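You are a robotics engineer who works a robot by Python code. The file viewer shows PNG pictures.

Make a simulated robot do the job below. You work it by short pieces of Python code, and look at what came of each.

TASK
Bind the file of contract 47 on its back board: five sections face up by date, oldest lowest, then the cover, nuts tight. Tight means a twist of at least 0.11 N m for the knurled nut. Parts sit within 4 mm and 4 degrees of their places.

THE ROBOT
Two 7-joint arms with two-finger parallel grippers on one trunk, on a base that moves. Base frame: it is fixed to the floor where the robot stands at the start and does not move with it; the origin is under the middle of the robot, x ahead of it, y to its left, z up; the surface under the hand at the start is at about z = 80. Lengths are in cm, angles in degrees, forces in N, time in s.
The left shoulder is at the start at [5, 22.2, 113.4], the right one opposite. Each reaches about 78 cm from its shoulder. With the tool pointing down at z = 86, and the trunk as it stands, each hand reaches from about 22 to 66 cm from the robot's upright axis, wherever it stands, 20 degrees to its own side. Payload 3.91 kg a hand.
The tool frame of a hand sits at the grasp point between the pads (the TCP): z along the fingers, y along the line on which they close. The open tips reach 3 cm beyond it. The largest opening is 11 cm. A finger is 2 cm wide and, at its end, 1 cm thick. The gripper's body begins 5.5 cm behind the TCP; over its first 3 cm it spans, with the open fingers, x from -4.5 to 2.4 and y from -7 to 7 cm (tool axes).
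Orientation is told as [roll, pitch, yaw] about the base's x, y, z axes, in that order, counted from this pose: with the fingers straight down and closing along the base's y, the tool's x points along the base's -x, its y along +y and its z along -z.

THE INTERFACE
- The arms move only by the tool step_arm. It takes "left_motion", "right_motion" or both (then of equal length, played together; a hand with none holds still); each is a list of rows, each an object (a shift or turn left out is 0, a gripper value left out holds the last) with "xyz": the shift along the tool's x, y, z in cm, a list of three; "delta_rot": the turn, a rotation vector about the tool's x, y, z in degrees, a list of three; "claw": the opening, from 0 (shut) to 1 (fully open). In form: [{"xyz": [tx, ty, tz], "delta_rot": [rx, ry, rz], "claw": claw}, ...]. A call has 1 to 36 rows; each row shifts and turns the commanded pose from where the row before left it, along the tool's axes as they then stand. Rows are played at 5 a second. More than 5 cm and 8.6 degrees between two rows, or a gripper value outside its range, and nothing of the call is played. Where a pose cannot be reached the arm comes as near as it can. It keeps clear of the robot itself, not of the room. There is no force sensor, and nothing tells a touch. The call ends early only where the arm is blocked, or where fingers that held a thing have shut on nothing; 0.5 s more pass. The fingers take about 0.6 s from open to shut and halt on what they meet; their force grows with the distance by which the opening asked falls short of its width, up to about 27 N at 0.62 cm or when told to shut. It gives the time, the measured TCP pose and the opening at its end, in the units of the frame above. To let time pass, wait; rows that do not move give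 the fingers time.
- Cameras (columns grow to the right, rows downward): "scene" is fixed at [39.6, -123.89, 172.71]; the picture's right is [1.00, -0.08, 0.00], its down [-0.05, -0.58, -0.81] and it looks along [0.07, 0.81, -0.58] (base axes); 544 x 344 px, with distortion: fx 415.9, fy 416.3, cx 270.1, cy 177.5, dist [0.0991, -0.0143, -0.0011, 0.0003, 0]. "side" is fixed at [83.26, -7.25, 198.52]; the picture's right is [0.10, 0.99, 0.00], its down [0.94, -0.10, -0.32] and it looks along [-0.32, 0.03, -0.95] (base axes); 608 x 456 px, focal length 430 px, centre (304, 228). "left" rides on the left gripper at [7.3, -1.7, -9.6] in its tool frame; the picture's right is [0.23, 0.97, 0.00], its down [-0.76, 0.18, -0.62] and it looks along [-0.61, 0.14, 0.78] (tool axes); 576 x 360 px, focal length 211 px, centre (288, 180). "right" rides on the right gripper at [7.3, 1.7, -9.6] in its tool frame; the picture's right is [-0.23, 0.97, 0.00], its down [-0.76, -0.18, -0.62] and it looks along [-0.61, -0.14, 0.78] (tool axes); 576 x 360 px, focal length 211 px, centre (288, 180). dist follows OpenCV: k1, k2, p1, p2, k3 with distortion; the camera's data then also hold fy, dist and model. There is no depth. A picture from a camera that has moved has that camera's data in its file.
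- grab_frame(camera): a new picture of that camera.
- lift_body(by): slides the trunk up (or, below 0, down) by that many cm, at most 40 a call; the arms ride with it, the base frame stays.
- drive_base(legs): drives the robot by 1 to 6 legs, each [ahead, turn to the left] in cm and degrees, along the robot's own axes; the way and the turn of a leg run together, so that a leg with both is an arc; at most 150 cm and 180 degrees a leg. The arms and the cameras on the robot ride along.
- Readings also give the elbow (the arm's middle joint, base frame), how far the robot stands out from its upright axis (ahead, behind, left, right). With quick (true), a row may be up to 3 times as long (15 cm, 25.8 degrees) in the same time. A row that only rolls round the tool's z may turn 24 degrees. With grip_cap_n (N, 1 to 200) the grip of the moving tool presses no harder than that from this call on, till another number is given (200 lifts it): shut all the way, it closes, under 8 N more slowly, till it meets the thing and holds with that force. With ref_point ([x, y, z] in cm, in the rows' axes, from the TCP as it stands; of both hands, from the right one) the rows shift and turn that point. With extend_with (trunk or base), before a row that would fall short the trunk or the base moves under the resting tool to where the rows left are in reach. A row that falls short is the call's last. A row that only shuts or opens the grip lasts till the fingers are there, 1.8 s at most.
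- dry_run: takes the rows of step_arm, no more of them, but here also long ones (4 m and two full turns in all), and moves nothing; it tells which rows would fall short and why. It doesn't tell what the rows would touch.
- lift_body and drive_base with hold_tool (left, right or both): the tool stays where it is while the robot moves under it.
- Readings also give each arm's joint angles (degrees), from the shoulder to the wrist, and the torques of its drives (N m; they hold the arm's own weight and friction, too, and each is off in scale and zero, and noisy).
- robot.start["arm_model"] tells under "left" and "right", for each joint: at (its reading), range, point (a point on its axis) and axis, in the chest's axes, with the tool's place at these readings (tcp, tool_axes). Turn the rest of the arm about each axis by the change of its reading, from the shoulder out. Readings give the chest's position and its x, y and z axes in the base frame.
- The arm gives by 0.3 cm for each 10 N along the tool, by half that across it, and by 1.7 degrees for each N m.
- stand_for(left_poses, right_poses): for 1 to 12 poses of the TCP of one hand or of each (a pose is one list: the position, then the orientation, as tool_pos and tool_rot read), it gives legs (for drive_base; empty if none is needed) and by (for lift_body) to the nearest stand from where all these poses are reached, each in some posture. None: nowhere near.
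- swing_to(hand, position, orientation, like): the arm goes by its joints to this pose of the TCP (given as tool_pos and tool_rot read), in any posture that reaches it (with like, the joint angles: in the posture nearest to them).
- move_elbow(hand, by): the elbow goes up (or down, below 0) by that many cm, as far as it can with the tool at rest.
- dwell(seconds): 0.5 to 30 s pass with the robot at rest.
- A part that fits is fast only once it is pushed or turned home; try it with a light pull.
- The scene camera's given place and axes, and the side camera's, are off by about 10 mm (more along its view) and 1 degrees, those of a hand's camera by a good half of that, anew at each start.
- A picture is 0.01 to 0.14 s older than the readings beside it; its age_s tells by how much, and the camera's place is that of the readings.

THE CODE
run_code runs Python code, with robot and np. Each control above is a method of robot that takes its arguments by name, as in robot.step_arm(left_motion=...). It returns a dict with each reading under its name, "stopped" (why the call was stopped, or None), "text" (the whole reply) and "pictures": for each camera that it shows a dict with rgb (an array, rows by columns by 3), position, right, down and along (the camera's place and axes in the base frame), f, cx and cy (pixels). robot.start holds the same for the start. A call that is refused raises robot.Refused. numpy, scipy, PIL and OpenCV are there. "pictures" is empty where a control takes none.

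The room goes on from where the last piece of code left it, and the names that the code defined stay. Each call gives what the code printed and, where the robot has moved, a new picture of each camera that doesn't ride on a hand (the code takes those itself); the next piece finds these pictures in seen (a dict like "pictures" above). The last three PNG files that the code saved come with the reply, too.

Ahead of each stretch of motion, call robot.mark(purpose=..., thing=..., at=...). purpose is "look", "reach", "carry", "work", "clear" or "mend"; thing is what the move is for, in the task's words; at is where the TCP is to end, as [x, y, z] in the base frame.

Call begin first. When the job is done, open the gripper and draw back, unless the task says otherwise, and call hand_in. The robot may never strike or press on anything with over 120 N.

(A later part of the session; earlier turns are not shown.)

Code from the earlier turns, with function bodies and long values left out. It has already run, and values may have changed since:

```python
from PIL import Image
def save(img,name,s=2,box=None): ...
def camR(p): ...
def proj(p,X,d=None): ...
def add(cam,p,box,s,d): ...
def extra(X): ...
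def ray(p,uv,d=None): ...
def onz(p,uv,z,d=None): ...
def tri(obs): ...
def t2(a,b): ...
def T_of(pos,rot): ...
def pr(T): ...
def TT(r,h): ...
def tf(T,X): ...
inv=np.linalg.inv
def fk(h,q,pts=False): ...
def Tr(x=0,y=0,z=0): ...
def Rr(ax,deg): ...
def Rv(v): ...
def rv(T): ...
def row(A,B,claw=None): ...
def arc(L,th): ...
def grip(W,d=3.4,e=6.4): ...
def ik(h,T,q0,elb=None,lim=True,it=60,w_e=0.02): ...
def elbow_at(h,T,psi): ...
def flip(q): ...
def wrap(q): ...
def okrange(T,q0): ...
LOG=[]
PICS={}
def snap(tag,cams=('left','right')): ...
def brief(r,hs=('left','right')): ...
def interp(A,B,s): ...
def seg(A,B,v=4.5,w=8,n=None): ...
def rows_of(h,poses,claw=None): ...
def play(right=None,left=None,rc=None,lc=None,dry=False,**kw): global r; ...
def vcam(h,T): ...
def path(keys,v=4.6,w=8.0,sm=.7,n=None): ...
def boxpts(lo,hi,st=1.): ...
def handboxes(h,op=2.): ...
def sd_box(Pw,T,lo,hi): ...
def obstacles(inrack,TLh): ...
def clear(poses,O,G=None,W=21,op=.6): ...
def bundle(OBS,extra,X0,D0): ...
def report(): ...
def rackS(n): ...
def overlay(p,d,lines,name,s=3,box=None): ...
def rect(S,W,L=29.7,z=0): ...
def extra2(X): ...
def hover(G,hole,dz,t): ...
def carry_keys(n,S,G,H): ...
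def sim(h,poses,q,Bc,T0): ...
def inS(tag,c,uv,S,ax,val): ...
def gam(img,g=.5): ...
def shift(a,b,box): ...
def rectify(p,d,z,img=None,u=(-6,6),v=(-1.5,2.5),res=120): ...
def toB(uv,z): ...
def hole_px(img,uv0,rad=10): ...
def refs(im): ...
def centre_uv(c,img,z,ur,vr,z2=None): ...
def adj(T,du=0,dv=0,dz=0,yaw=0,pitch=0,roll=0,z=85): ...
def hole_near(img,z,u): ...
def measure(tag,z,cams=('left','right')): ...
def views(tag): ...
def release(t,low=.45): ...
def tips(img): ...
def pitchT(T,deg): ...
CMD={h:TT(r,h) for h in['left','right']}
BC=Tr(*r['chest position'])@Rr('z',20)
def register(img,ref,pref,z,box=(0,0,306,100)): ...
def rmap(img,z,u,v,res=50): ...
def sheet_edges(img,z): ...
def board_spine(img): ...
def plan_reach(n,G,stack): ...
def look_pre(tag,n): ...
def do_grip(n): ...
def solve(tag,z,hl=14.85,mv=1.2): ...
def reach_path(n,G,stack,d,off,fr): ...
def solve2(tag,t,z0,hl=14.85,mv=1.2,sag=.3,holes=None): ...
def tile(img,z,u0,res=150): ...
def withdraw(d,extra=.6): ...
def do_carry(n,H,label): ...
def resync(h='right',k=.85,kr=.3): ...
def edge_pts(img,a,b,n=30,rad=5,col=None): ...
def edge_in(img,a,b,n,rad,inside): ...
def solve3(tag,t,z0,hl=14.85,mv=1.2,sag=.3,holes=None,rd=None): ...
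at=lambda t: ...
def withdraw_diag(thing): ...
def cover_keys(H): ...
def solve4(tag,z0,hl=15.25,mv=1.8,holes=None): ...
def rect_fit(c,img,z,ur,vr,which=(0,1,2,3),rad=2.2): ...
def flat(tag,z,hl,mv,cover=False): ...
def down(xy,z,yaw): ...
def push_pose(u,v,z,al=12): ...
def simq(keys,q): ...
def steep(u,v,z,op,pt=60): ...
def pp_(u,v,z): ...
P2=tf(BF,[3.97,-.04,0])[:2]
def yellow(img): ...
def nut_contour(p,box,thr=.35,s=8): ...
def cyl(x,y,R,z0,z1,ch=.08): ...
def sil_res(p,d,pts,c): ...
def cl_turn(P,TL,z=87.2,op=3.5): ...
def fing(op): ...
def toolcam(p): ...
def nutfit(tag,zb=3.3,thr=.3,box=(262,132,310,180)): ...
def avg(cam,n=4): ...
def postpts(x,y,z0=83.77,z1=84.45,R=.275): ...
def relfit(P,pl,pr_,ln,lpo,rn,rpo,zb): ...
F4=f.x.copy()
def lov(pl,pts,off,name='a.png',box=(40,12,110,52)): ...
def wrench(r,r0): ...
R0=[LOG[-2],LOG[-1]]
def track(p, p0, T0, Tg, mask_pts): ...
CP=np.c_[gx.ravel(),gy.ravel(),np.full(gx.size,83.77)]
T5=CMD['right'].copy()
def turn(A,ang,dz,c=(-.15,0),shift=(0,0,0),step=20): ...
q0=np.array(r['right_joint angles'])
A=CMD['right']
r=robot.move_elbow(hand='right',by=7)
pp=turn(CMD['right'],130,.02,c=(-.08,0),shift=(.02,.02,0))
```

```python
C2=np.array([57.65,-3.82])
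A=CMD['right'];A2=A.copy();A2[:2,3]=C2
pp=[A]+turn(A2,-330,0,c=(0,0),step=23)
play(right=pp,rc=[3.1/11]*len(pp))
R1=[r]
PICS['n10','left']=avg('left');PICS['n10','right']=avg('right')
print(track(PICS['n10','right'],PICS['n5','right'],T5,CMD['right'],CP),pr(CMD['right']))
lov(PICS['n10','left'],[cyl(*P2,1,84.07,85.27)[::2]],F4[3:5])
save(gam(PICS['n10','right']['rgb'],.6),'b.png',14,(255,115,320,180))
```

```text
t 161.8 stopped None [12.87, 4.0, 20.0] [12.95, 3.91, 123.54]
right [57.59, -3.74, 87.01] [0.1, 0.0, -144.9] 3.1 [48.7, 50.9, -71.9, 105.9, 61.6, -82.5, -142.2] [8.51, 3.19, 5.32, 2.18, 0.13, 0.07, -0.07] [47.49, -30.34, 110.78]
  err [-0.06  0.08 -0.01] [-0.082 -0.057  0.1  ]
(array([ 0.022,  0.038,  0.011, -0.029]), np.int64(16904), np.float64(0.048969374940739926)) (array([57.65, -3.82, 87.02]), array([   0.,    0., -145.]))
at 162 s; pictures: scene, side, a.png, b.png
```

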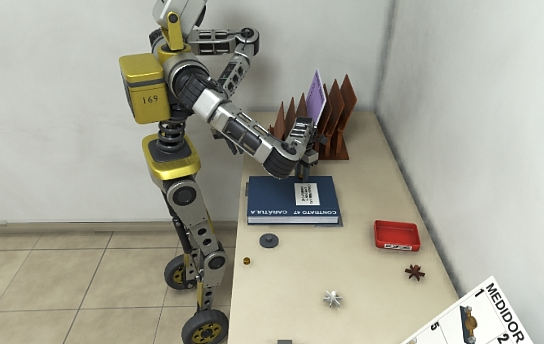

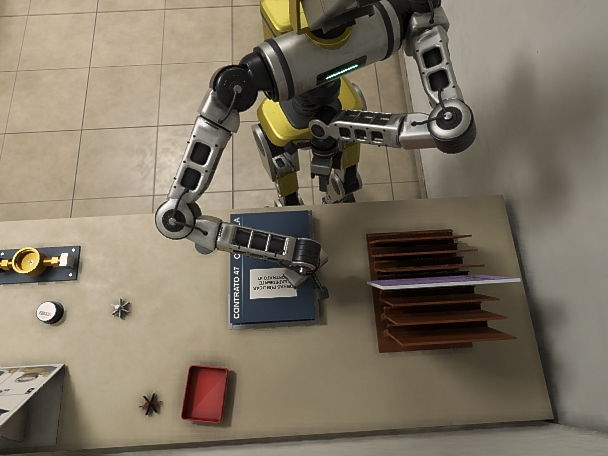

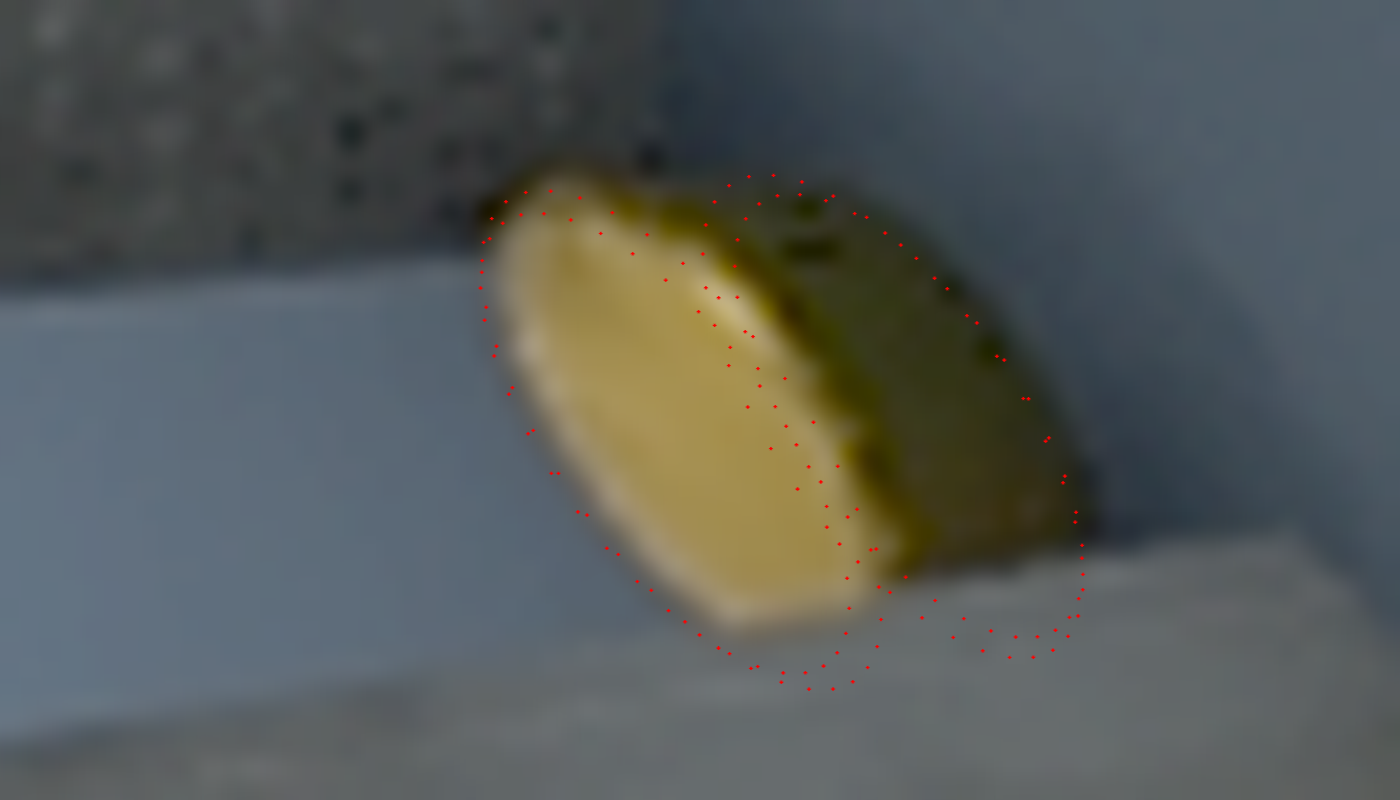

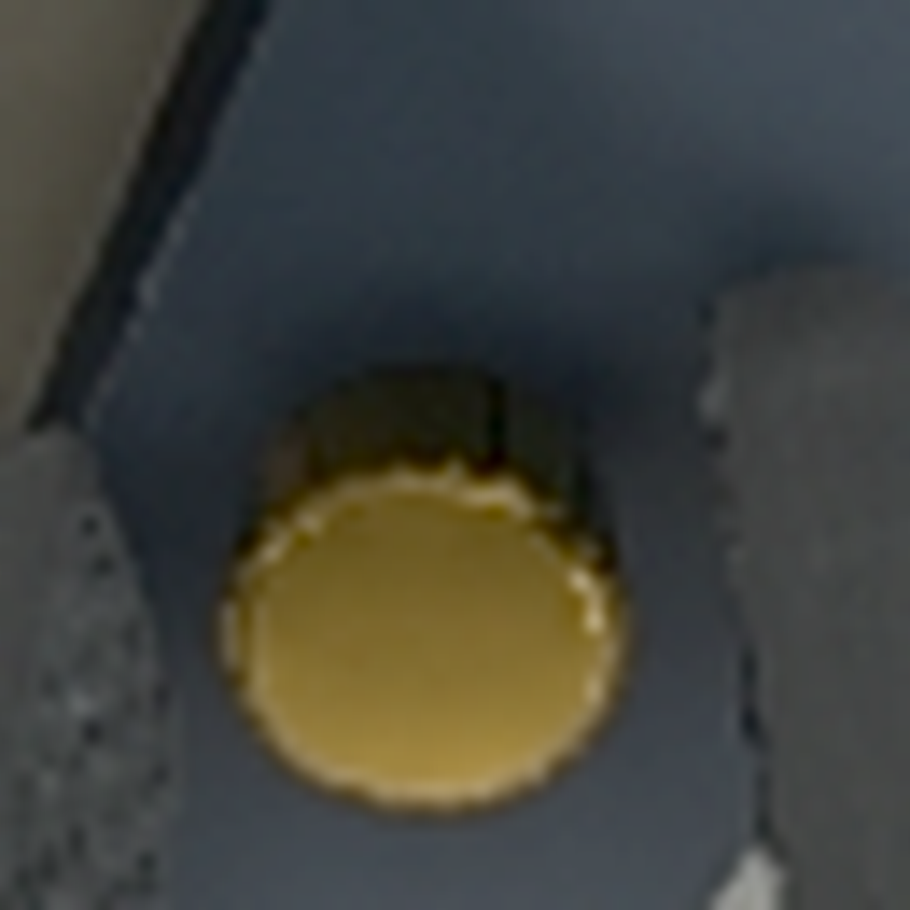

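```python
A=CMD['right']
pp=[A]+turn(A,130,.04,c=(-.04,0),shift=(-.03,-.02,-.08))
play(right=pp,rc=[0]*len(pp))
print('force by hand',wrench(r,R0+R1))
PICS['n11','left']=avg('left');PICS['n11','right']=avg('right')
lov(PICS['n11','left'],[cyl(*P2,1,84.07,85.27)[::2]],F4[3:5])
save(gam(PICS['n11','right']['rgb'],.6),'b.png',14,(255,115,320,180))
```

```text
t 164.4 stopped None [12.87, 4.0, 20.0] [12.95, 3.95, 123.56]
right [57.53, -3.75, 87.02] [-0.1, -0.4, 84.9] 1.78 [35.4, 46.6, -54.1, 105.8, 54.8, -90.6, -17.6] [5.13, 4.67, 3.51, 2.38, 0.11, -1.06, -0.01] [44.8, -30.09, 106.57]
  err [-0.054  0.153  0.12 ] [ 0.39  -0.135 -0.1  ]
force by hand [-2.632 -4.3   -1.977  0.012]
at 164 s; pictures: scene, side, a.png, b.png
```

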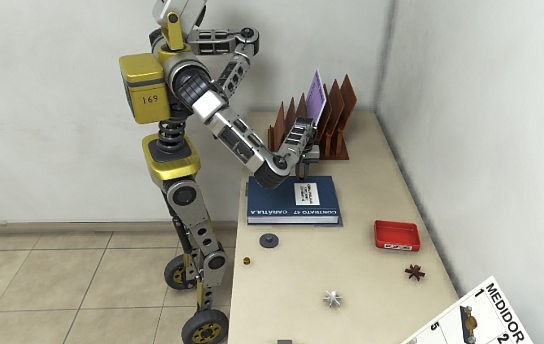

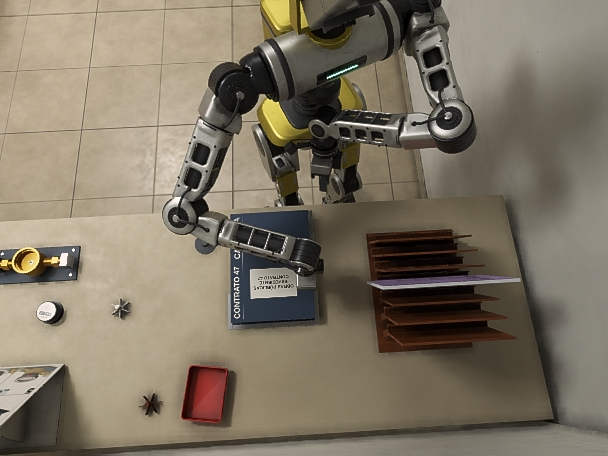

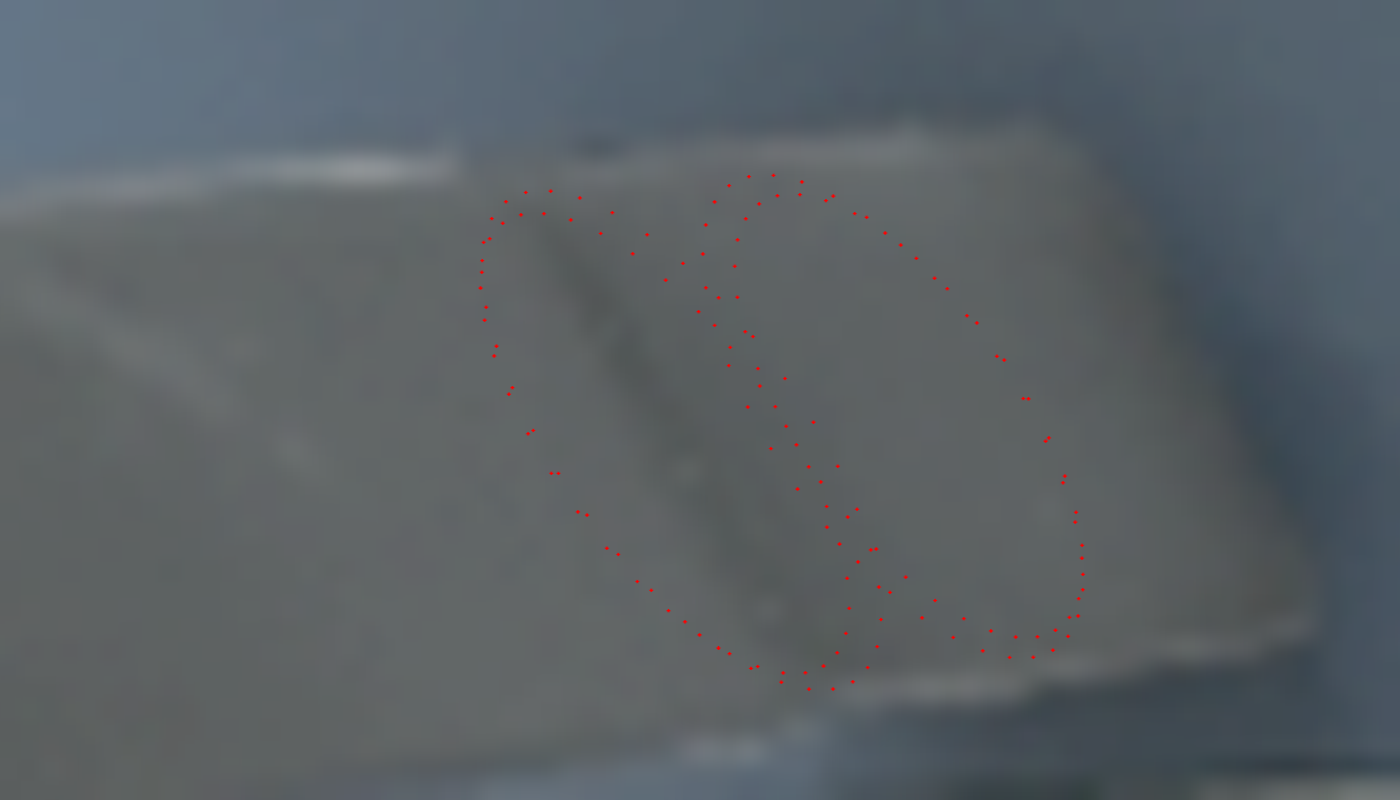

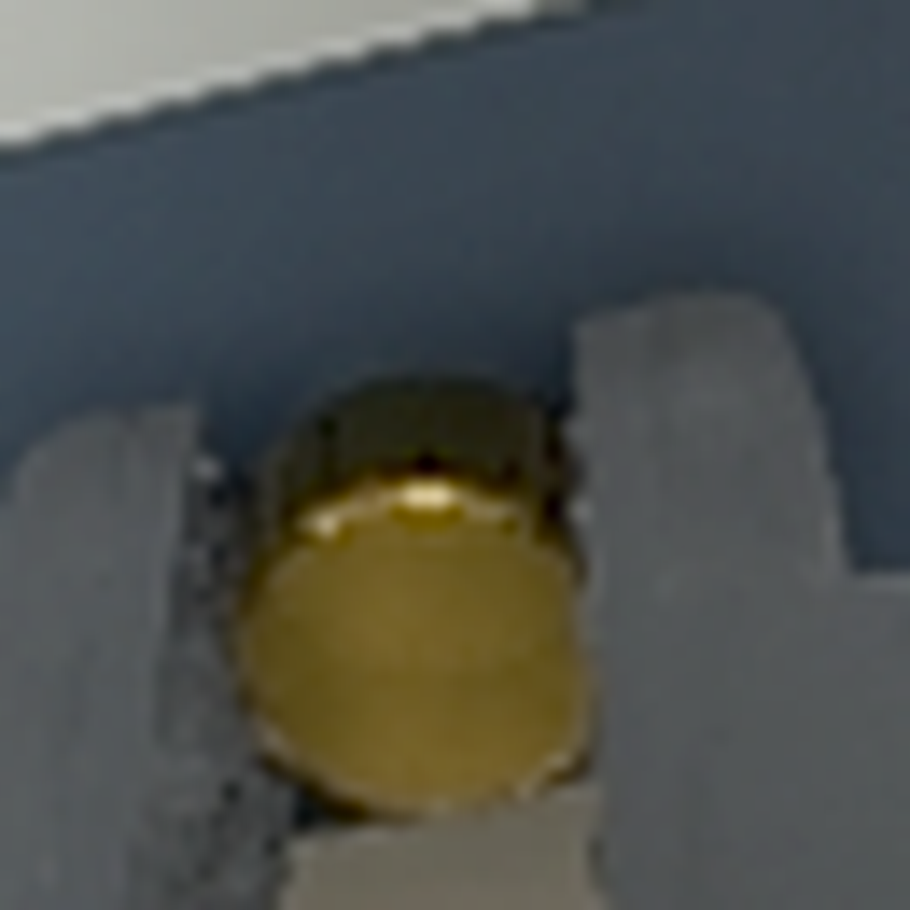

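```python
pp=turn(CMD['right'],90,.03,c=(-.03,0),shift=(.04,.07,0))
play(right=pp)
print('force by hand',wrench(r,R0+R1))
PICS['n12','left']=avg('left');PICS['n12','right']=avg('right')
lov(PICS['n12','left'],[cyl(*P2,1,84.07,85.27)[::2]],F4[3:5])
save(gam(PICS['n12','right']['rgb'],.6),'b.png',14,(255,115,320,180))
```

```text
t 165.9 stopped None [12.87, 4.0, 20.0] [12.94, 3.92, 123.56]
right [57.5, -3.76, 87.02] [0.1, -0.3, -5.1] 1.78 [24.4, 38.5, -37.8, 105.9, 45.2, -99.8, 65.0] [4.85, 3.05, 3.04, 3.17, 0.25, -0.41, 0.0] [41.92, -27.64, 102.15]
  err [-0.096  0.04   0.15 ] [ 0.073 -0.308 -0.1  ]
force by hand [-2.621 -0.854 -3.133  0.005]
at 166 s; pictures: scene, side, a.png, b.png
```

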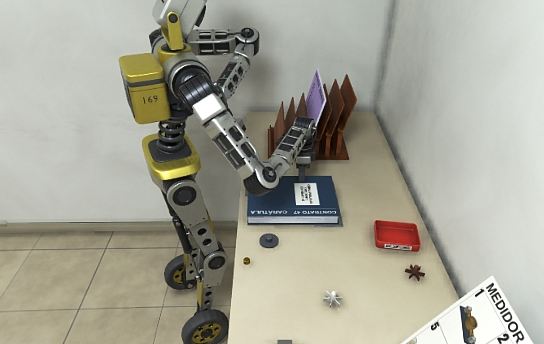

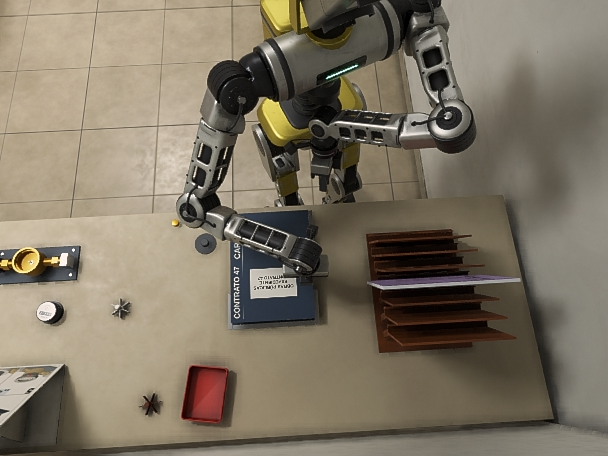

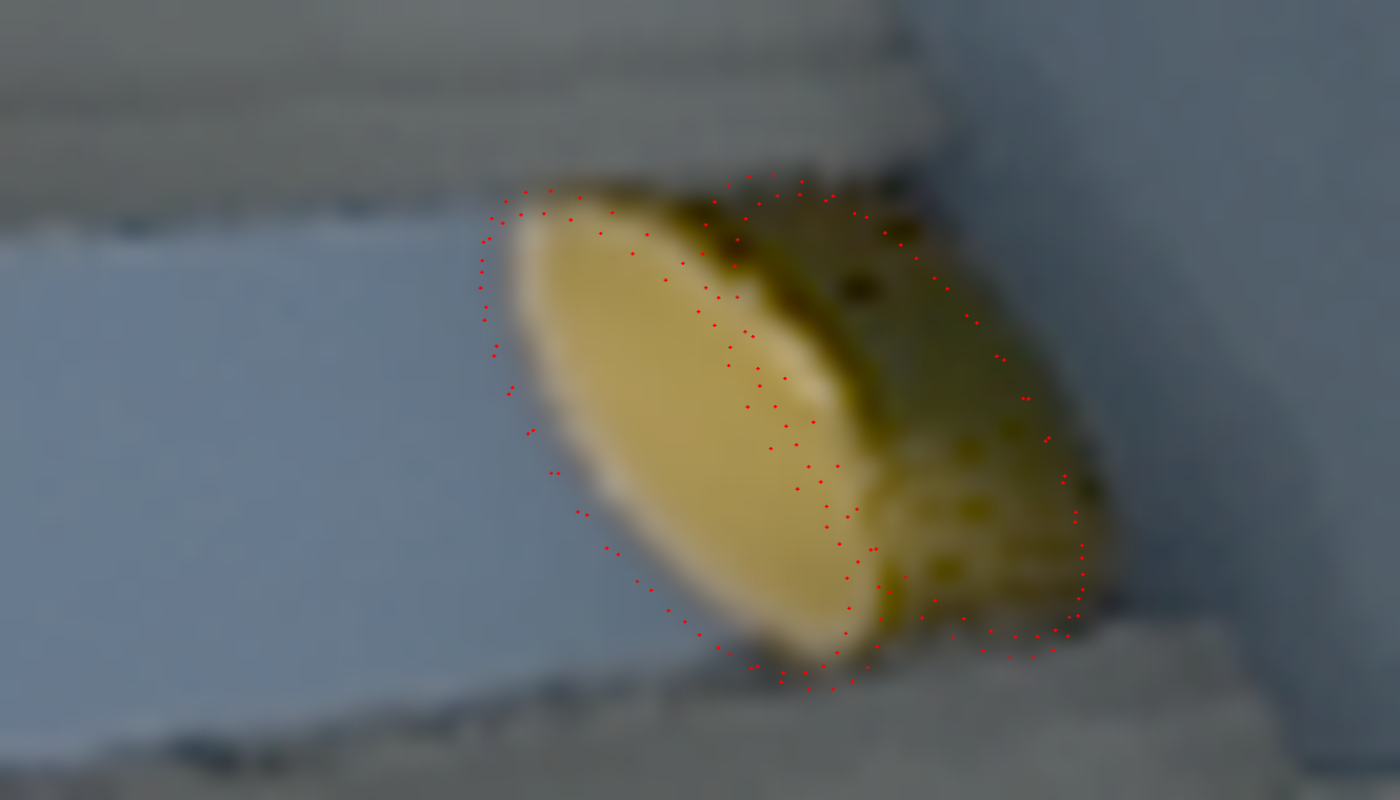

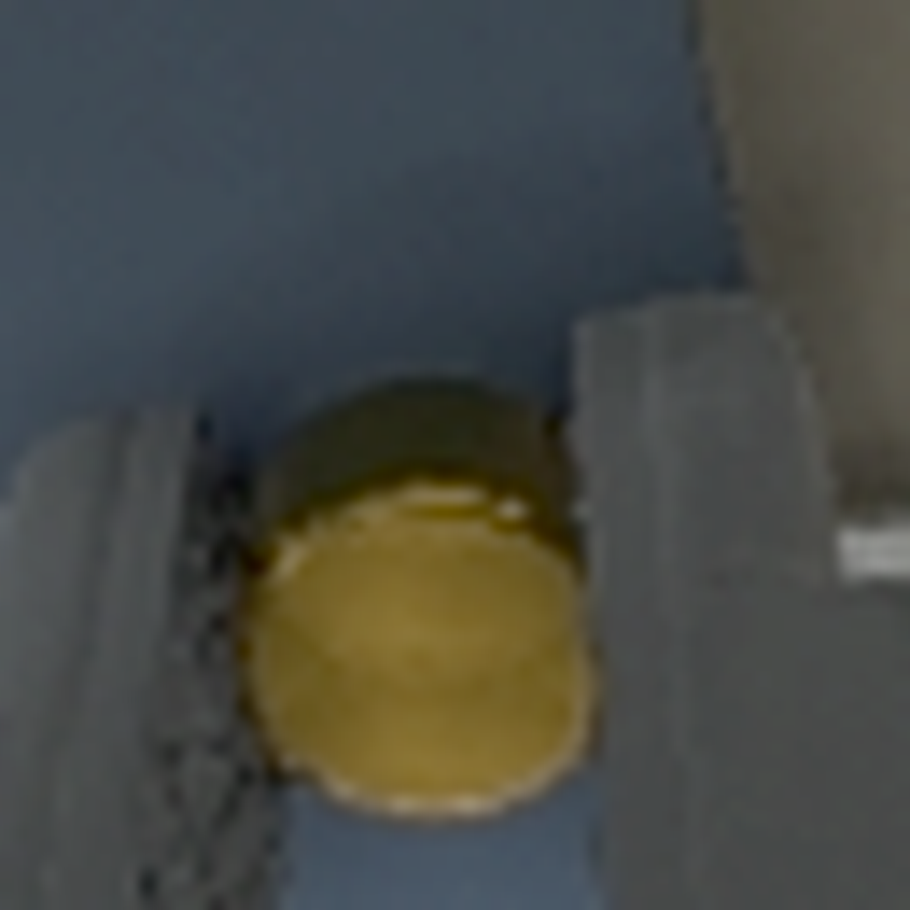

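```python
pp=turn(CMD['right'],110,.03,c=(-.05,0),shift=(.04,.01,0))
play(right=pp)
print('force by hand',wrench(r,R0+R1))
PICS['n13','left']=avg('left');PICS['n13','right']=avg('right')
lov(PICS['n13','left'],[cyl(*P2,1,84.07,85.27)[::2]],F4[3:5])
save(gam(PICS['n13','right']['rgb'],.6),'b.png',14,(255,115,320,180))
```

```text
t 167.6 stopped None [12.87, 4.0, 20.0] [12.91, 3.9, 123.55]
right [57.55, -3.74, 87.02] [-0.2, 0.0, -115.1] 1.82 [14.0, 19.3, -15.5, 105.2, 24.0, -112.7, 156.2] [6.5, 1.38, 2.34, 3.71, -0.07, 0.37, 0.0] [37.09, -21.0, 96.71]
  err [-0.157  0.009  0.18 ] [ 0.085  0.181 -0.1  ]
force by hand [ 0.306  1.888 -2.094  0.012]
at 168 s; pictures: scene, side, a.png, b.png
```

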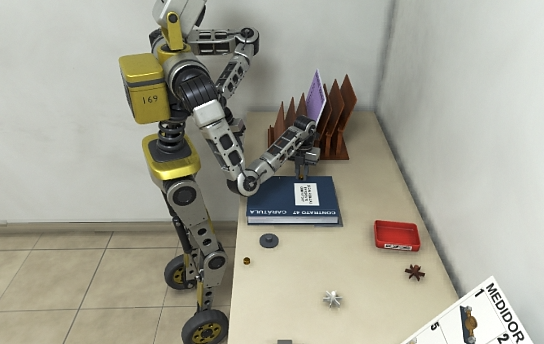

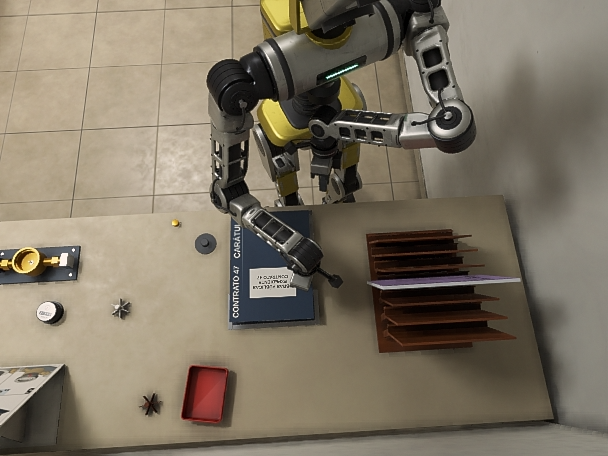

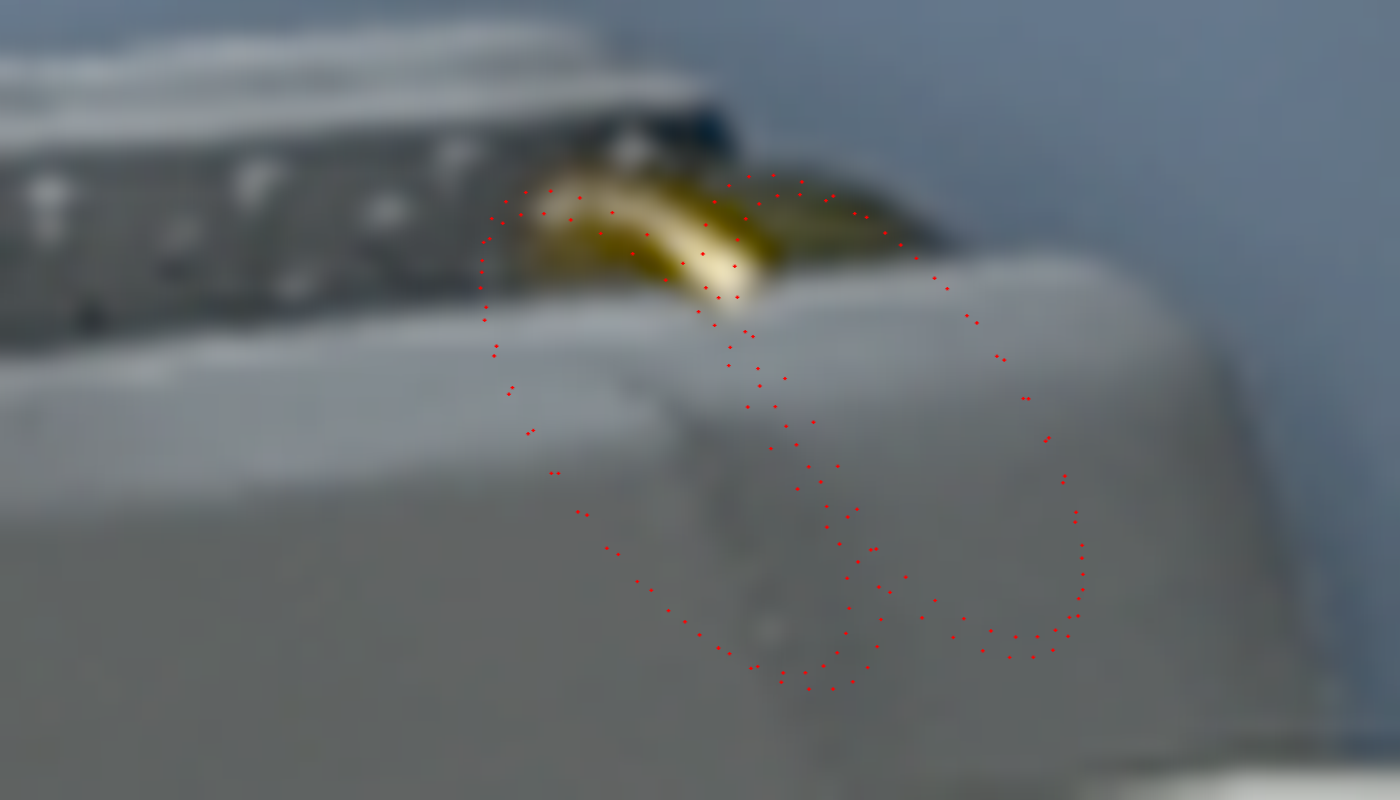

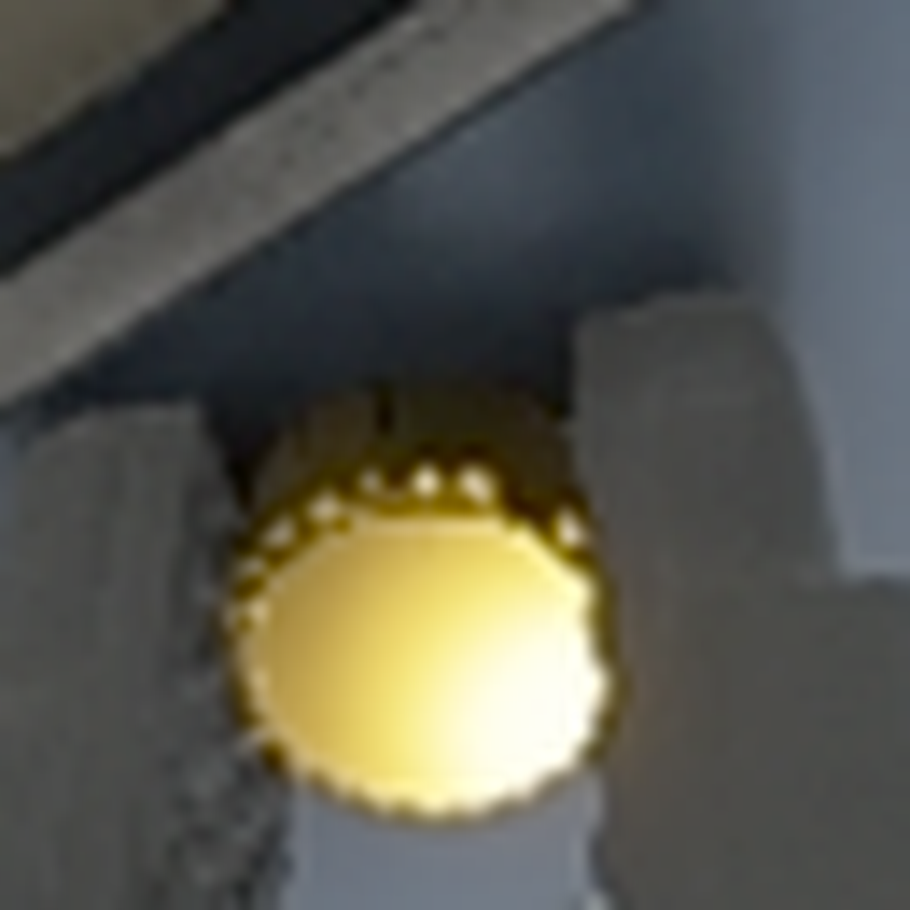

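```python
pp=turn(CMD['right'],7,0,c=(-.05,0))
play(right=pp,rc=[0]*len(pp),grip_cap_n=200)
print('force by hand',wrench(r,R0+R1))
PICS['n14','left']=avg('left');PICS['n14','right']=avg('right')
def strip(tags,cam='right',box=(262,135,308,178),s=14,g=.6,name='a.png'):
    ims=[np.array(Image.fromarray(gam(PICS[t,cam]['rgb'],g)).crop(box).resize(((box[2]-box[0])*s,(box[3]-box[1])*s),Image.LANCZOS)) for t in tags]
    Image.fromarray(np.concatenate(ims,1)).save(name)
strip(['n9','n13','n14'])
```

```text
t 168.5 stopped None [12.87, 4.0, 20.0] [12.93, 3.92, 123.59]
right [57.55, -3.74, 87.02] [-0.2, -0.2, -122.1] 1.79 [13.5, 17.6, -13.9, 105.3, 22.0, -113.4, 161.2] [5.38, 1.82, 2.55, 3.08, -0.34, 0.17, 0.07] [36.02, -20.25, 96.3]
  err [-0.163  0.012  0.18 ] [-0.063  0.276 -0.1  ]
force by hand [ 0.328  0.401 -3.784  0.088]
at 169 s; pictures: scene, side, a.png
```

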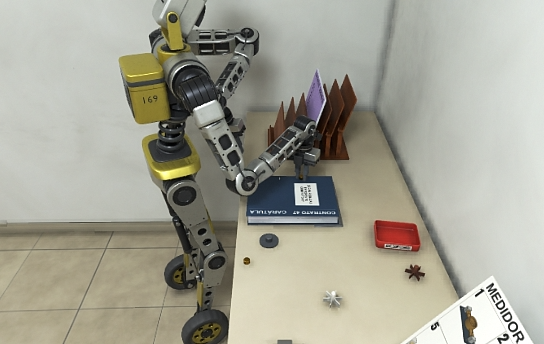

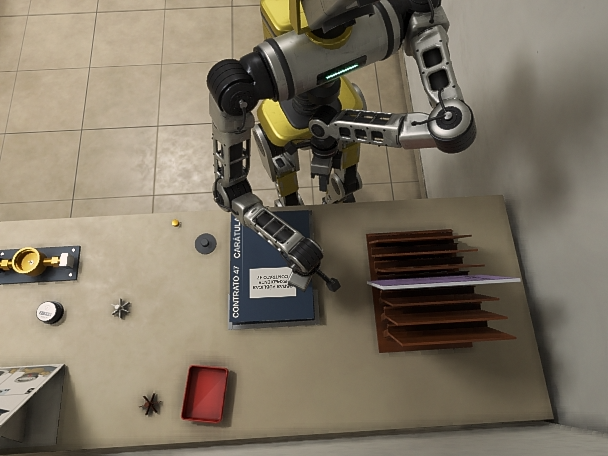

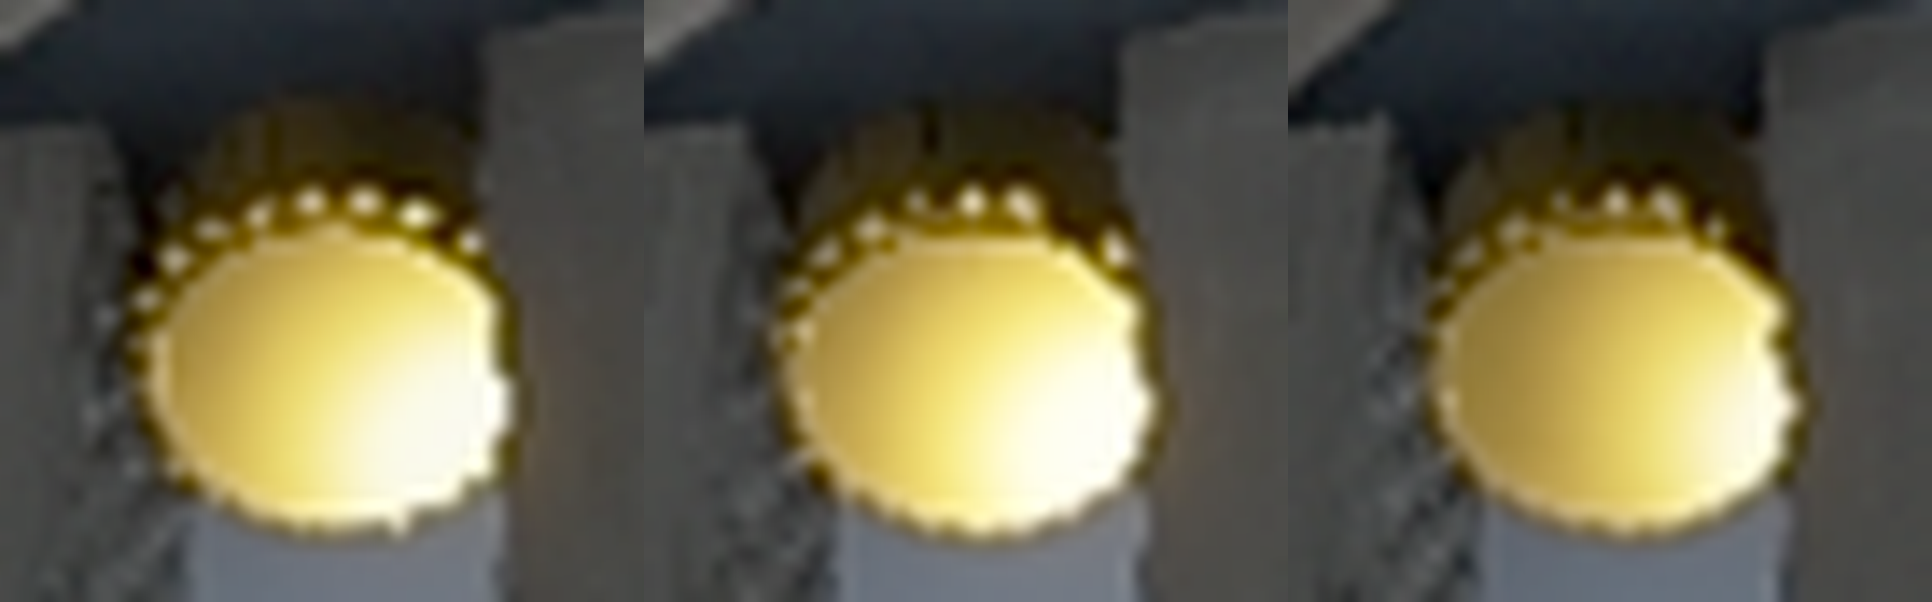

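```python
ps=avg('side');PICS['n14','side']=ps;PICS['n14','scene']=avg('scene')
print(rect_fit('side',ps['rgb'],83.77,(-15.45,15.1),(-20.45,1.75),(1,2,3)))
print(rect_fit('side',PICS['n1','side']['rgb'],83.77,(-15.45,15.1),(-20.45,1.75),(1,2,3)))
strip(['n1','n14'],'side',(215,200,335,340),7,.8,'a.png')
strip(['n1','n14'],'scene',(235,160,355,240),7,.8,'b.png')
a=np.concatenate([gam(PICS[t,'left']['rgb'],.6)[0:80,0:330] for t in('n4','n9','n12','n14')],0);save(a,'c.png',5)
```

```text
[ 15.263  -0.647 -20.5    -0.836   1.632  -0.781]
[ 15.362  -0.208 -20.477  -0.239   1.777  -0.215]
at 169 s; pictures: a.png, b.png, c.png
```

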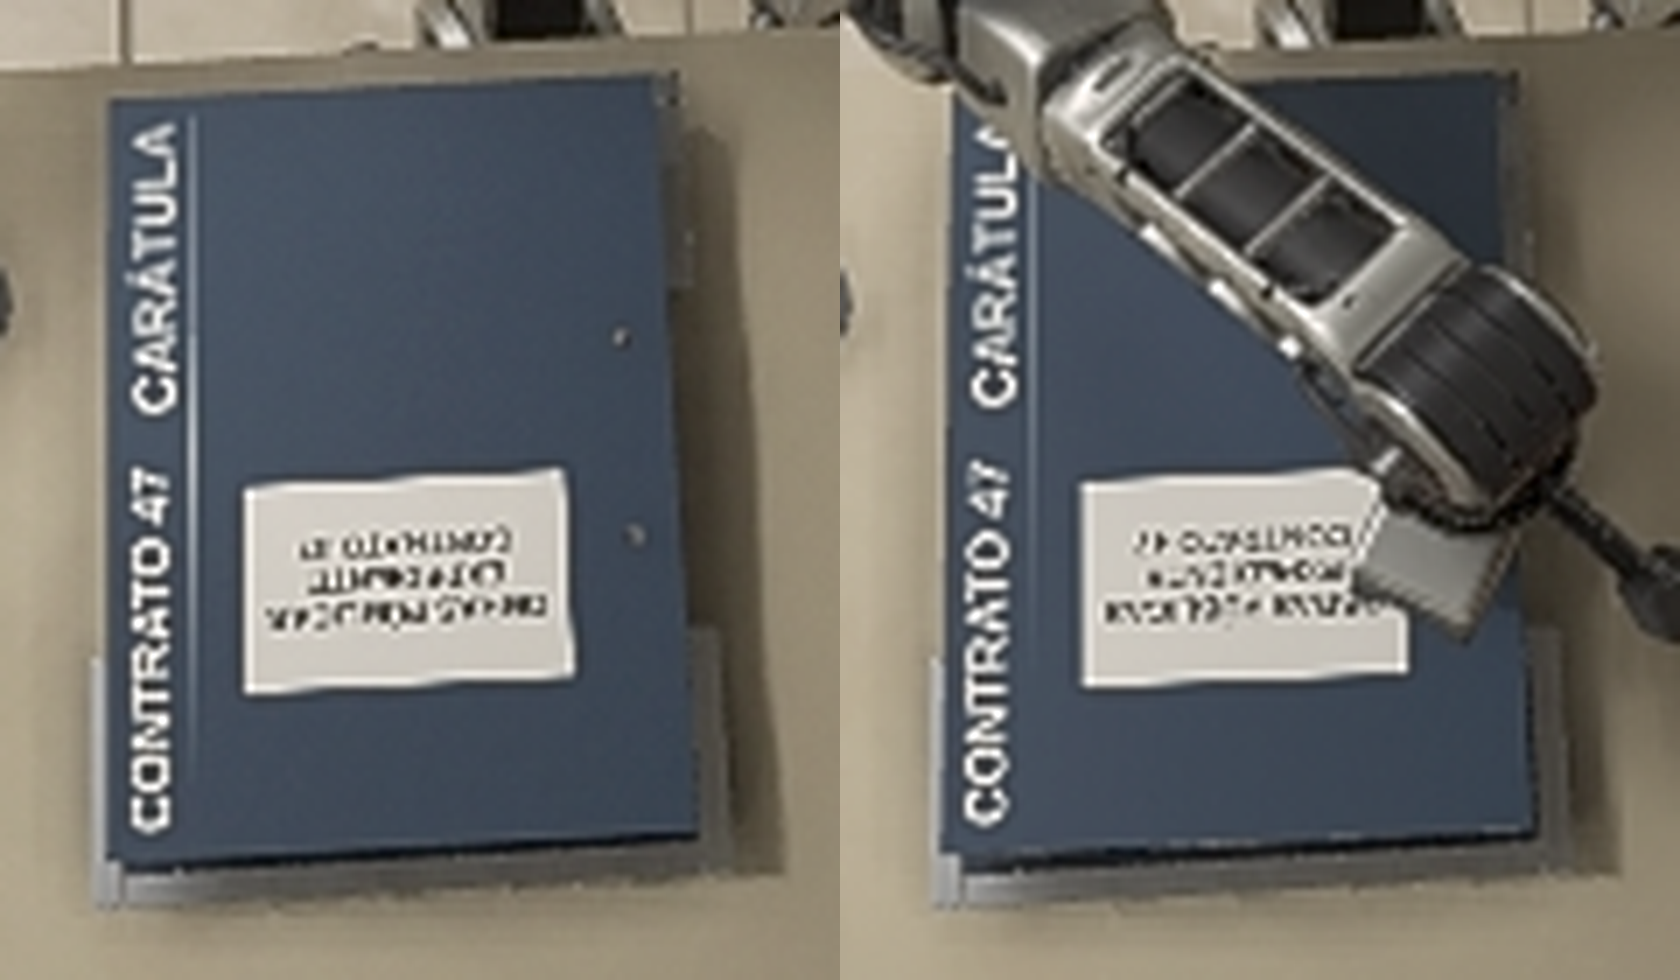

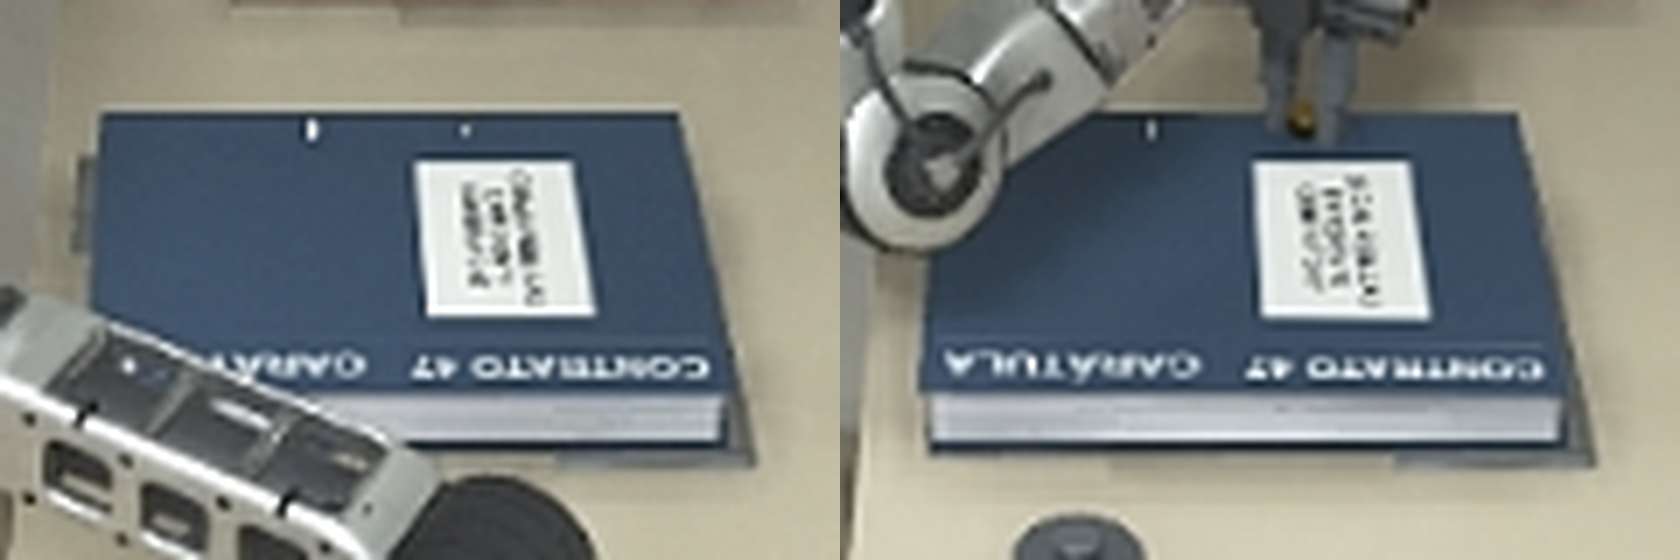

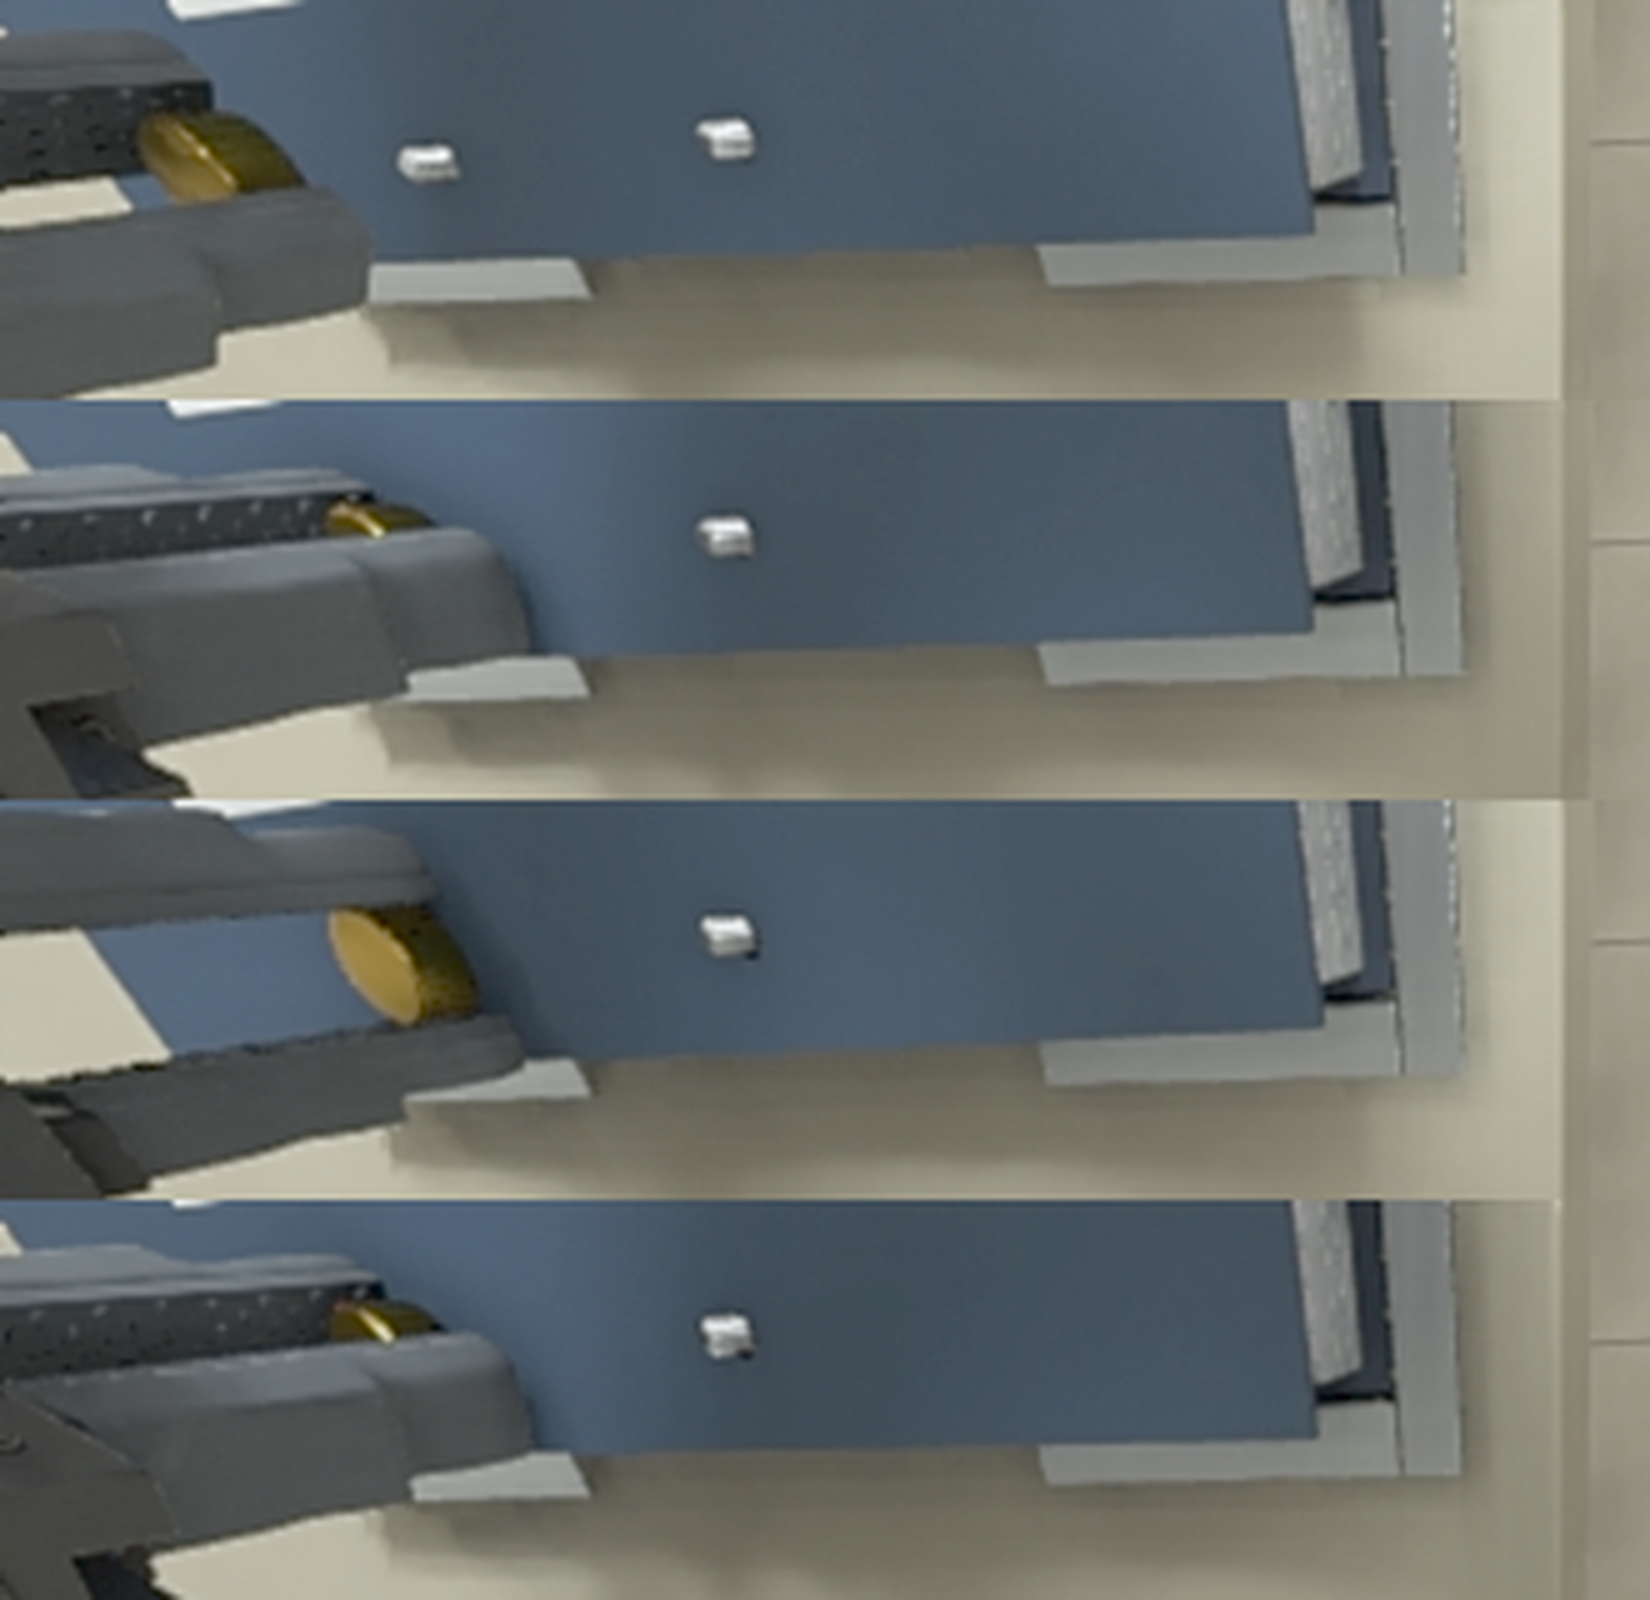

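```python
A=CMD['right'];G=Tr(0,0,.35)@A;T14=A.copy()
play(right=[interp(A,G,.6),G])
print('force by hand',wrench(r,R0+R1))
PICS['n15','left']=avg('left');PICS['n15','right']=avg('right')
print(track(PICS['n15','right'],PICS['n14','right'],T14,T14,CP))
print(track(PICS['n14','right'],PICS['n5','right'],T5,T14,CP),pr(T14))
strip(['n14','n15'])
a=np.concatenate([gam(PICS[t,'left']['rgb'],.6)[0:70,30:170] for t in('n14','n15')],0);save(a,'c.png',10)
```

```text
t 169.0 stopped None [12.87, 4.0, 20.0] [12.98, 3.89, 123.58]
right [57.55, -3.74, 87.02] [-0.2, -0.1, -122.2] 1.79 [13.5, 17.5, -13.9, 105.3, 21.9, -113.5, 161.3] [8.31, 1.21, 1.97, 5.59, -0.11, 0.01, -0.04] [36.0, -20.34, 96.33]
  err [-0.163  0.012 -0.17 ] [ 0.022  0.223 -0.2  ]
force by hand [-1.036  1.055  5.125 -0.04 ]
(array([-0.014, -0.013, -0.   ,  0.042]), np.int64(12561), np.float64(0.019654628389251343))
(array([ 0.046, -0.331,  0.061, -0.008]), np.int64(10443), np.float64(0.16649552767764653)) (array([57.713, -3.752, 86.84 ]), array([   0.,    0., -122.]))
at 169 s; pictures: scene, side, a.png, c.png
```

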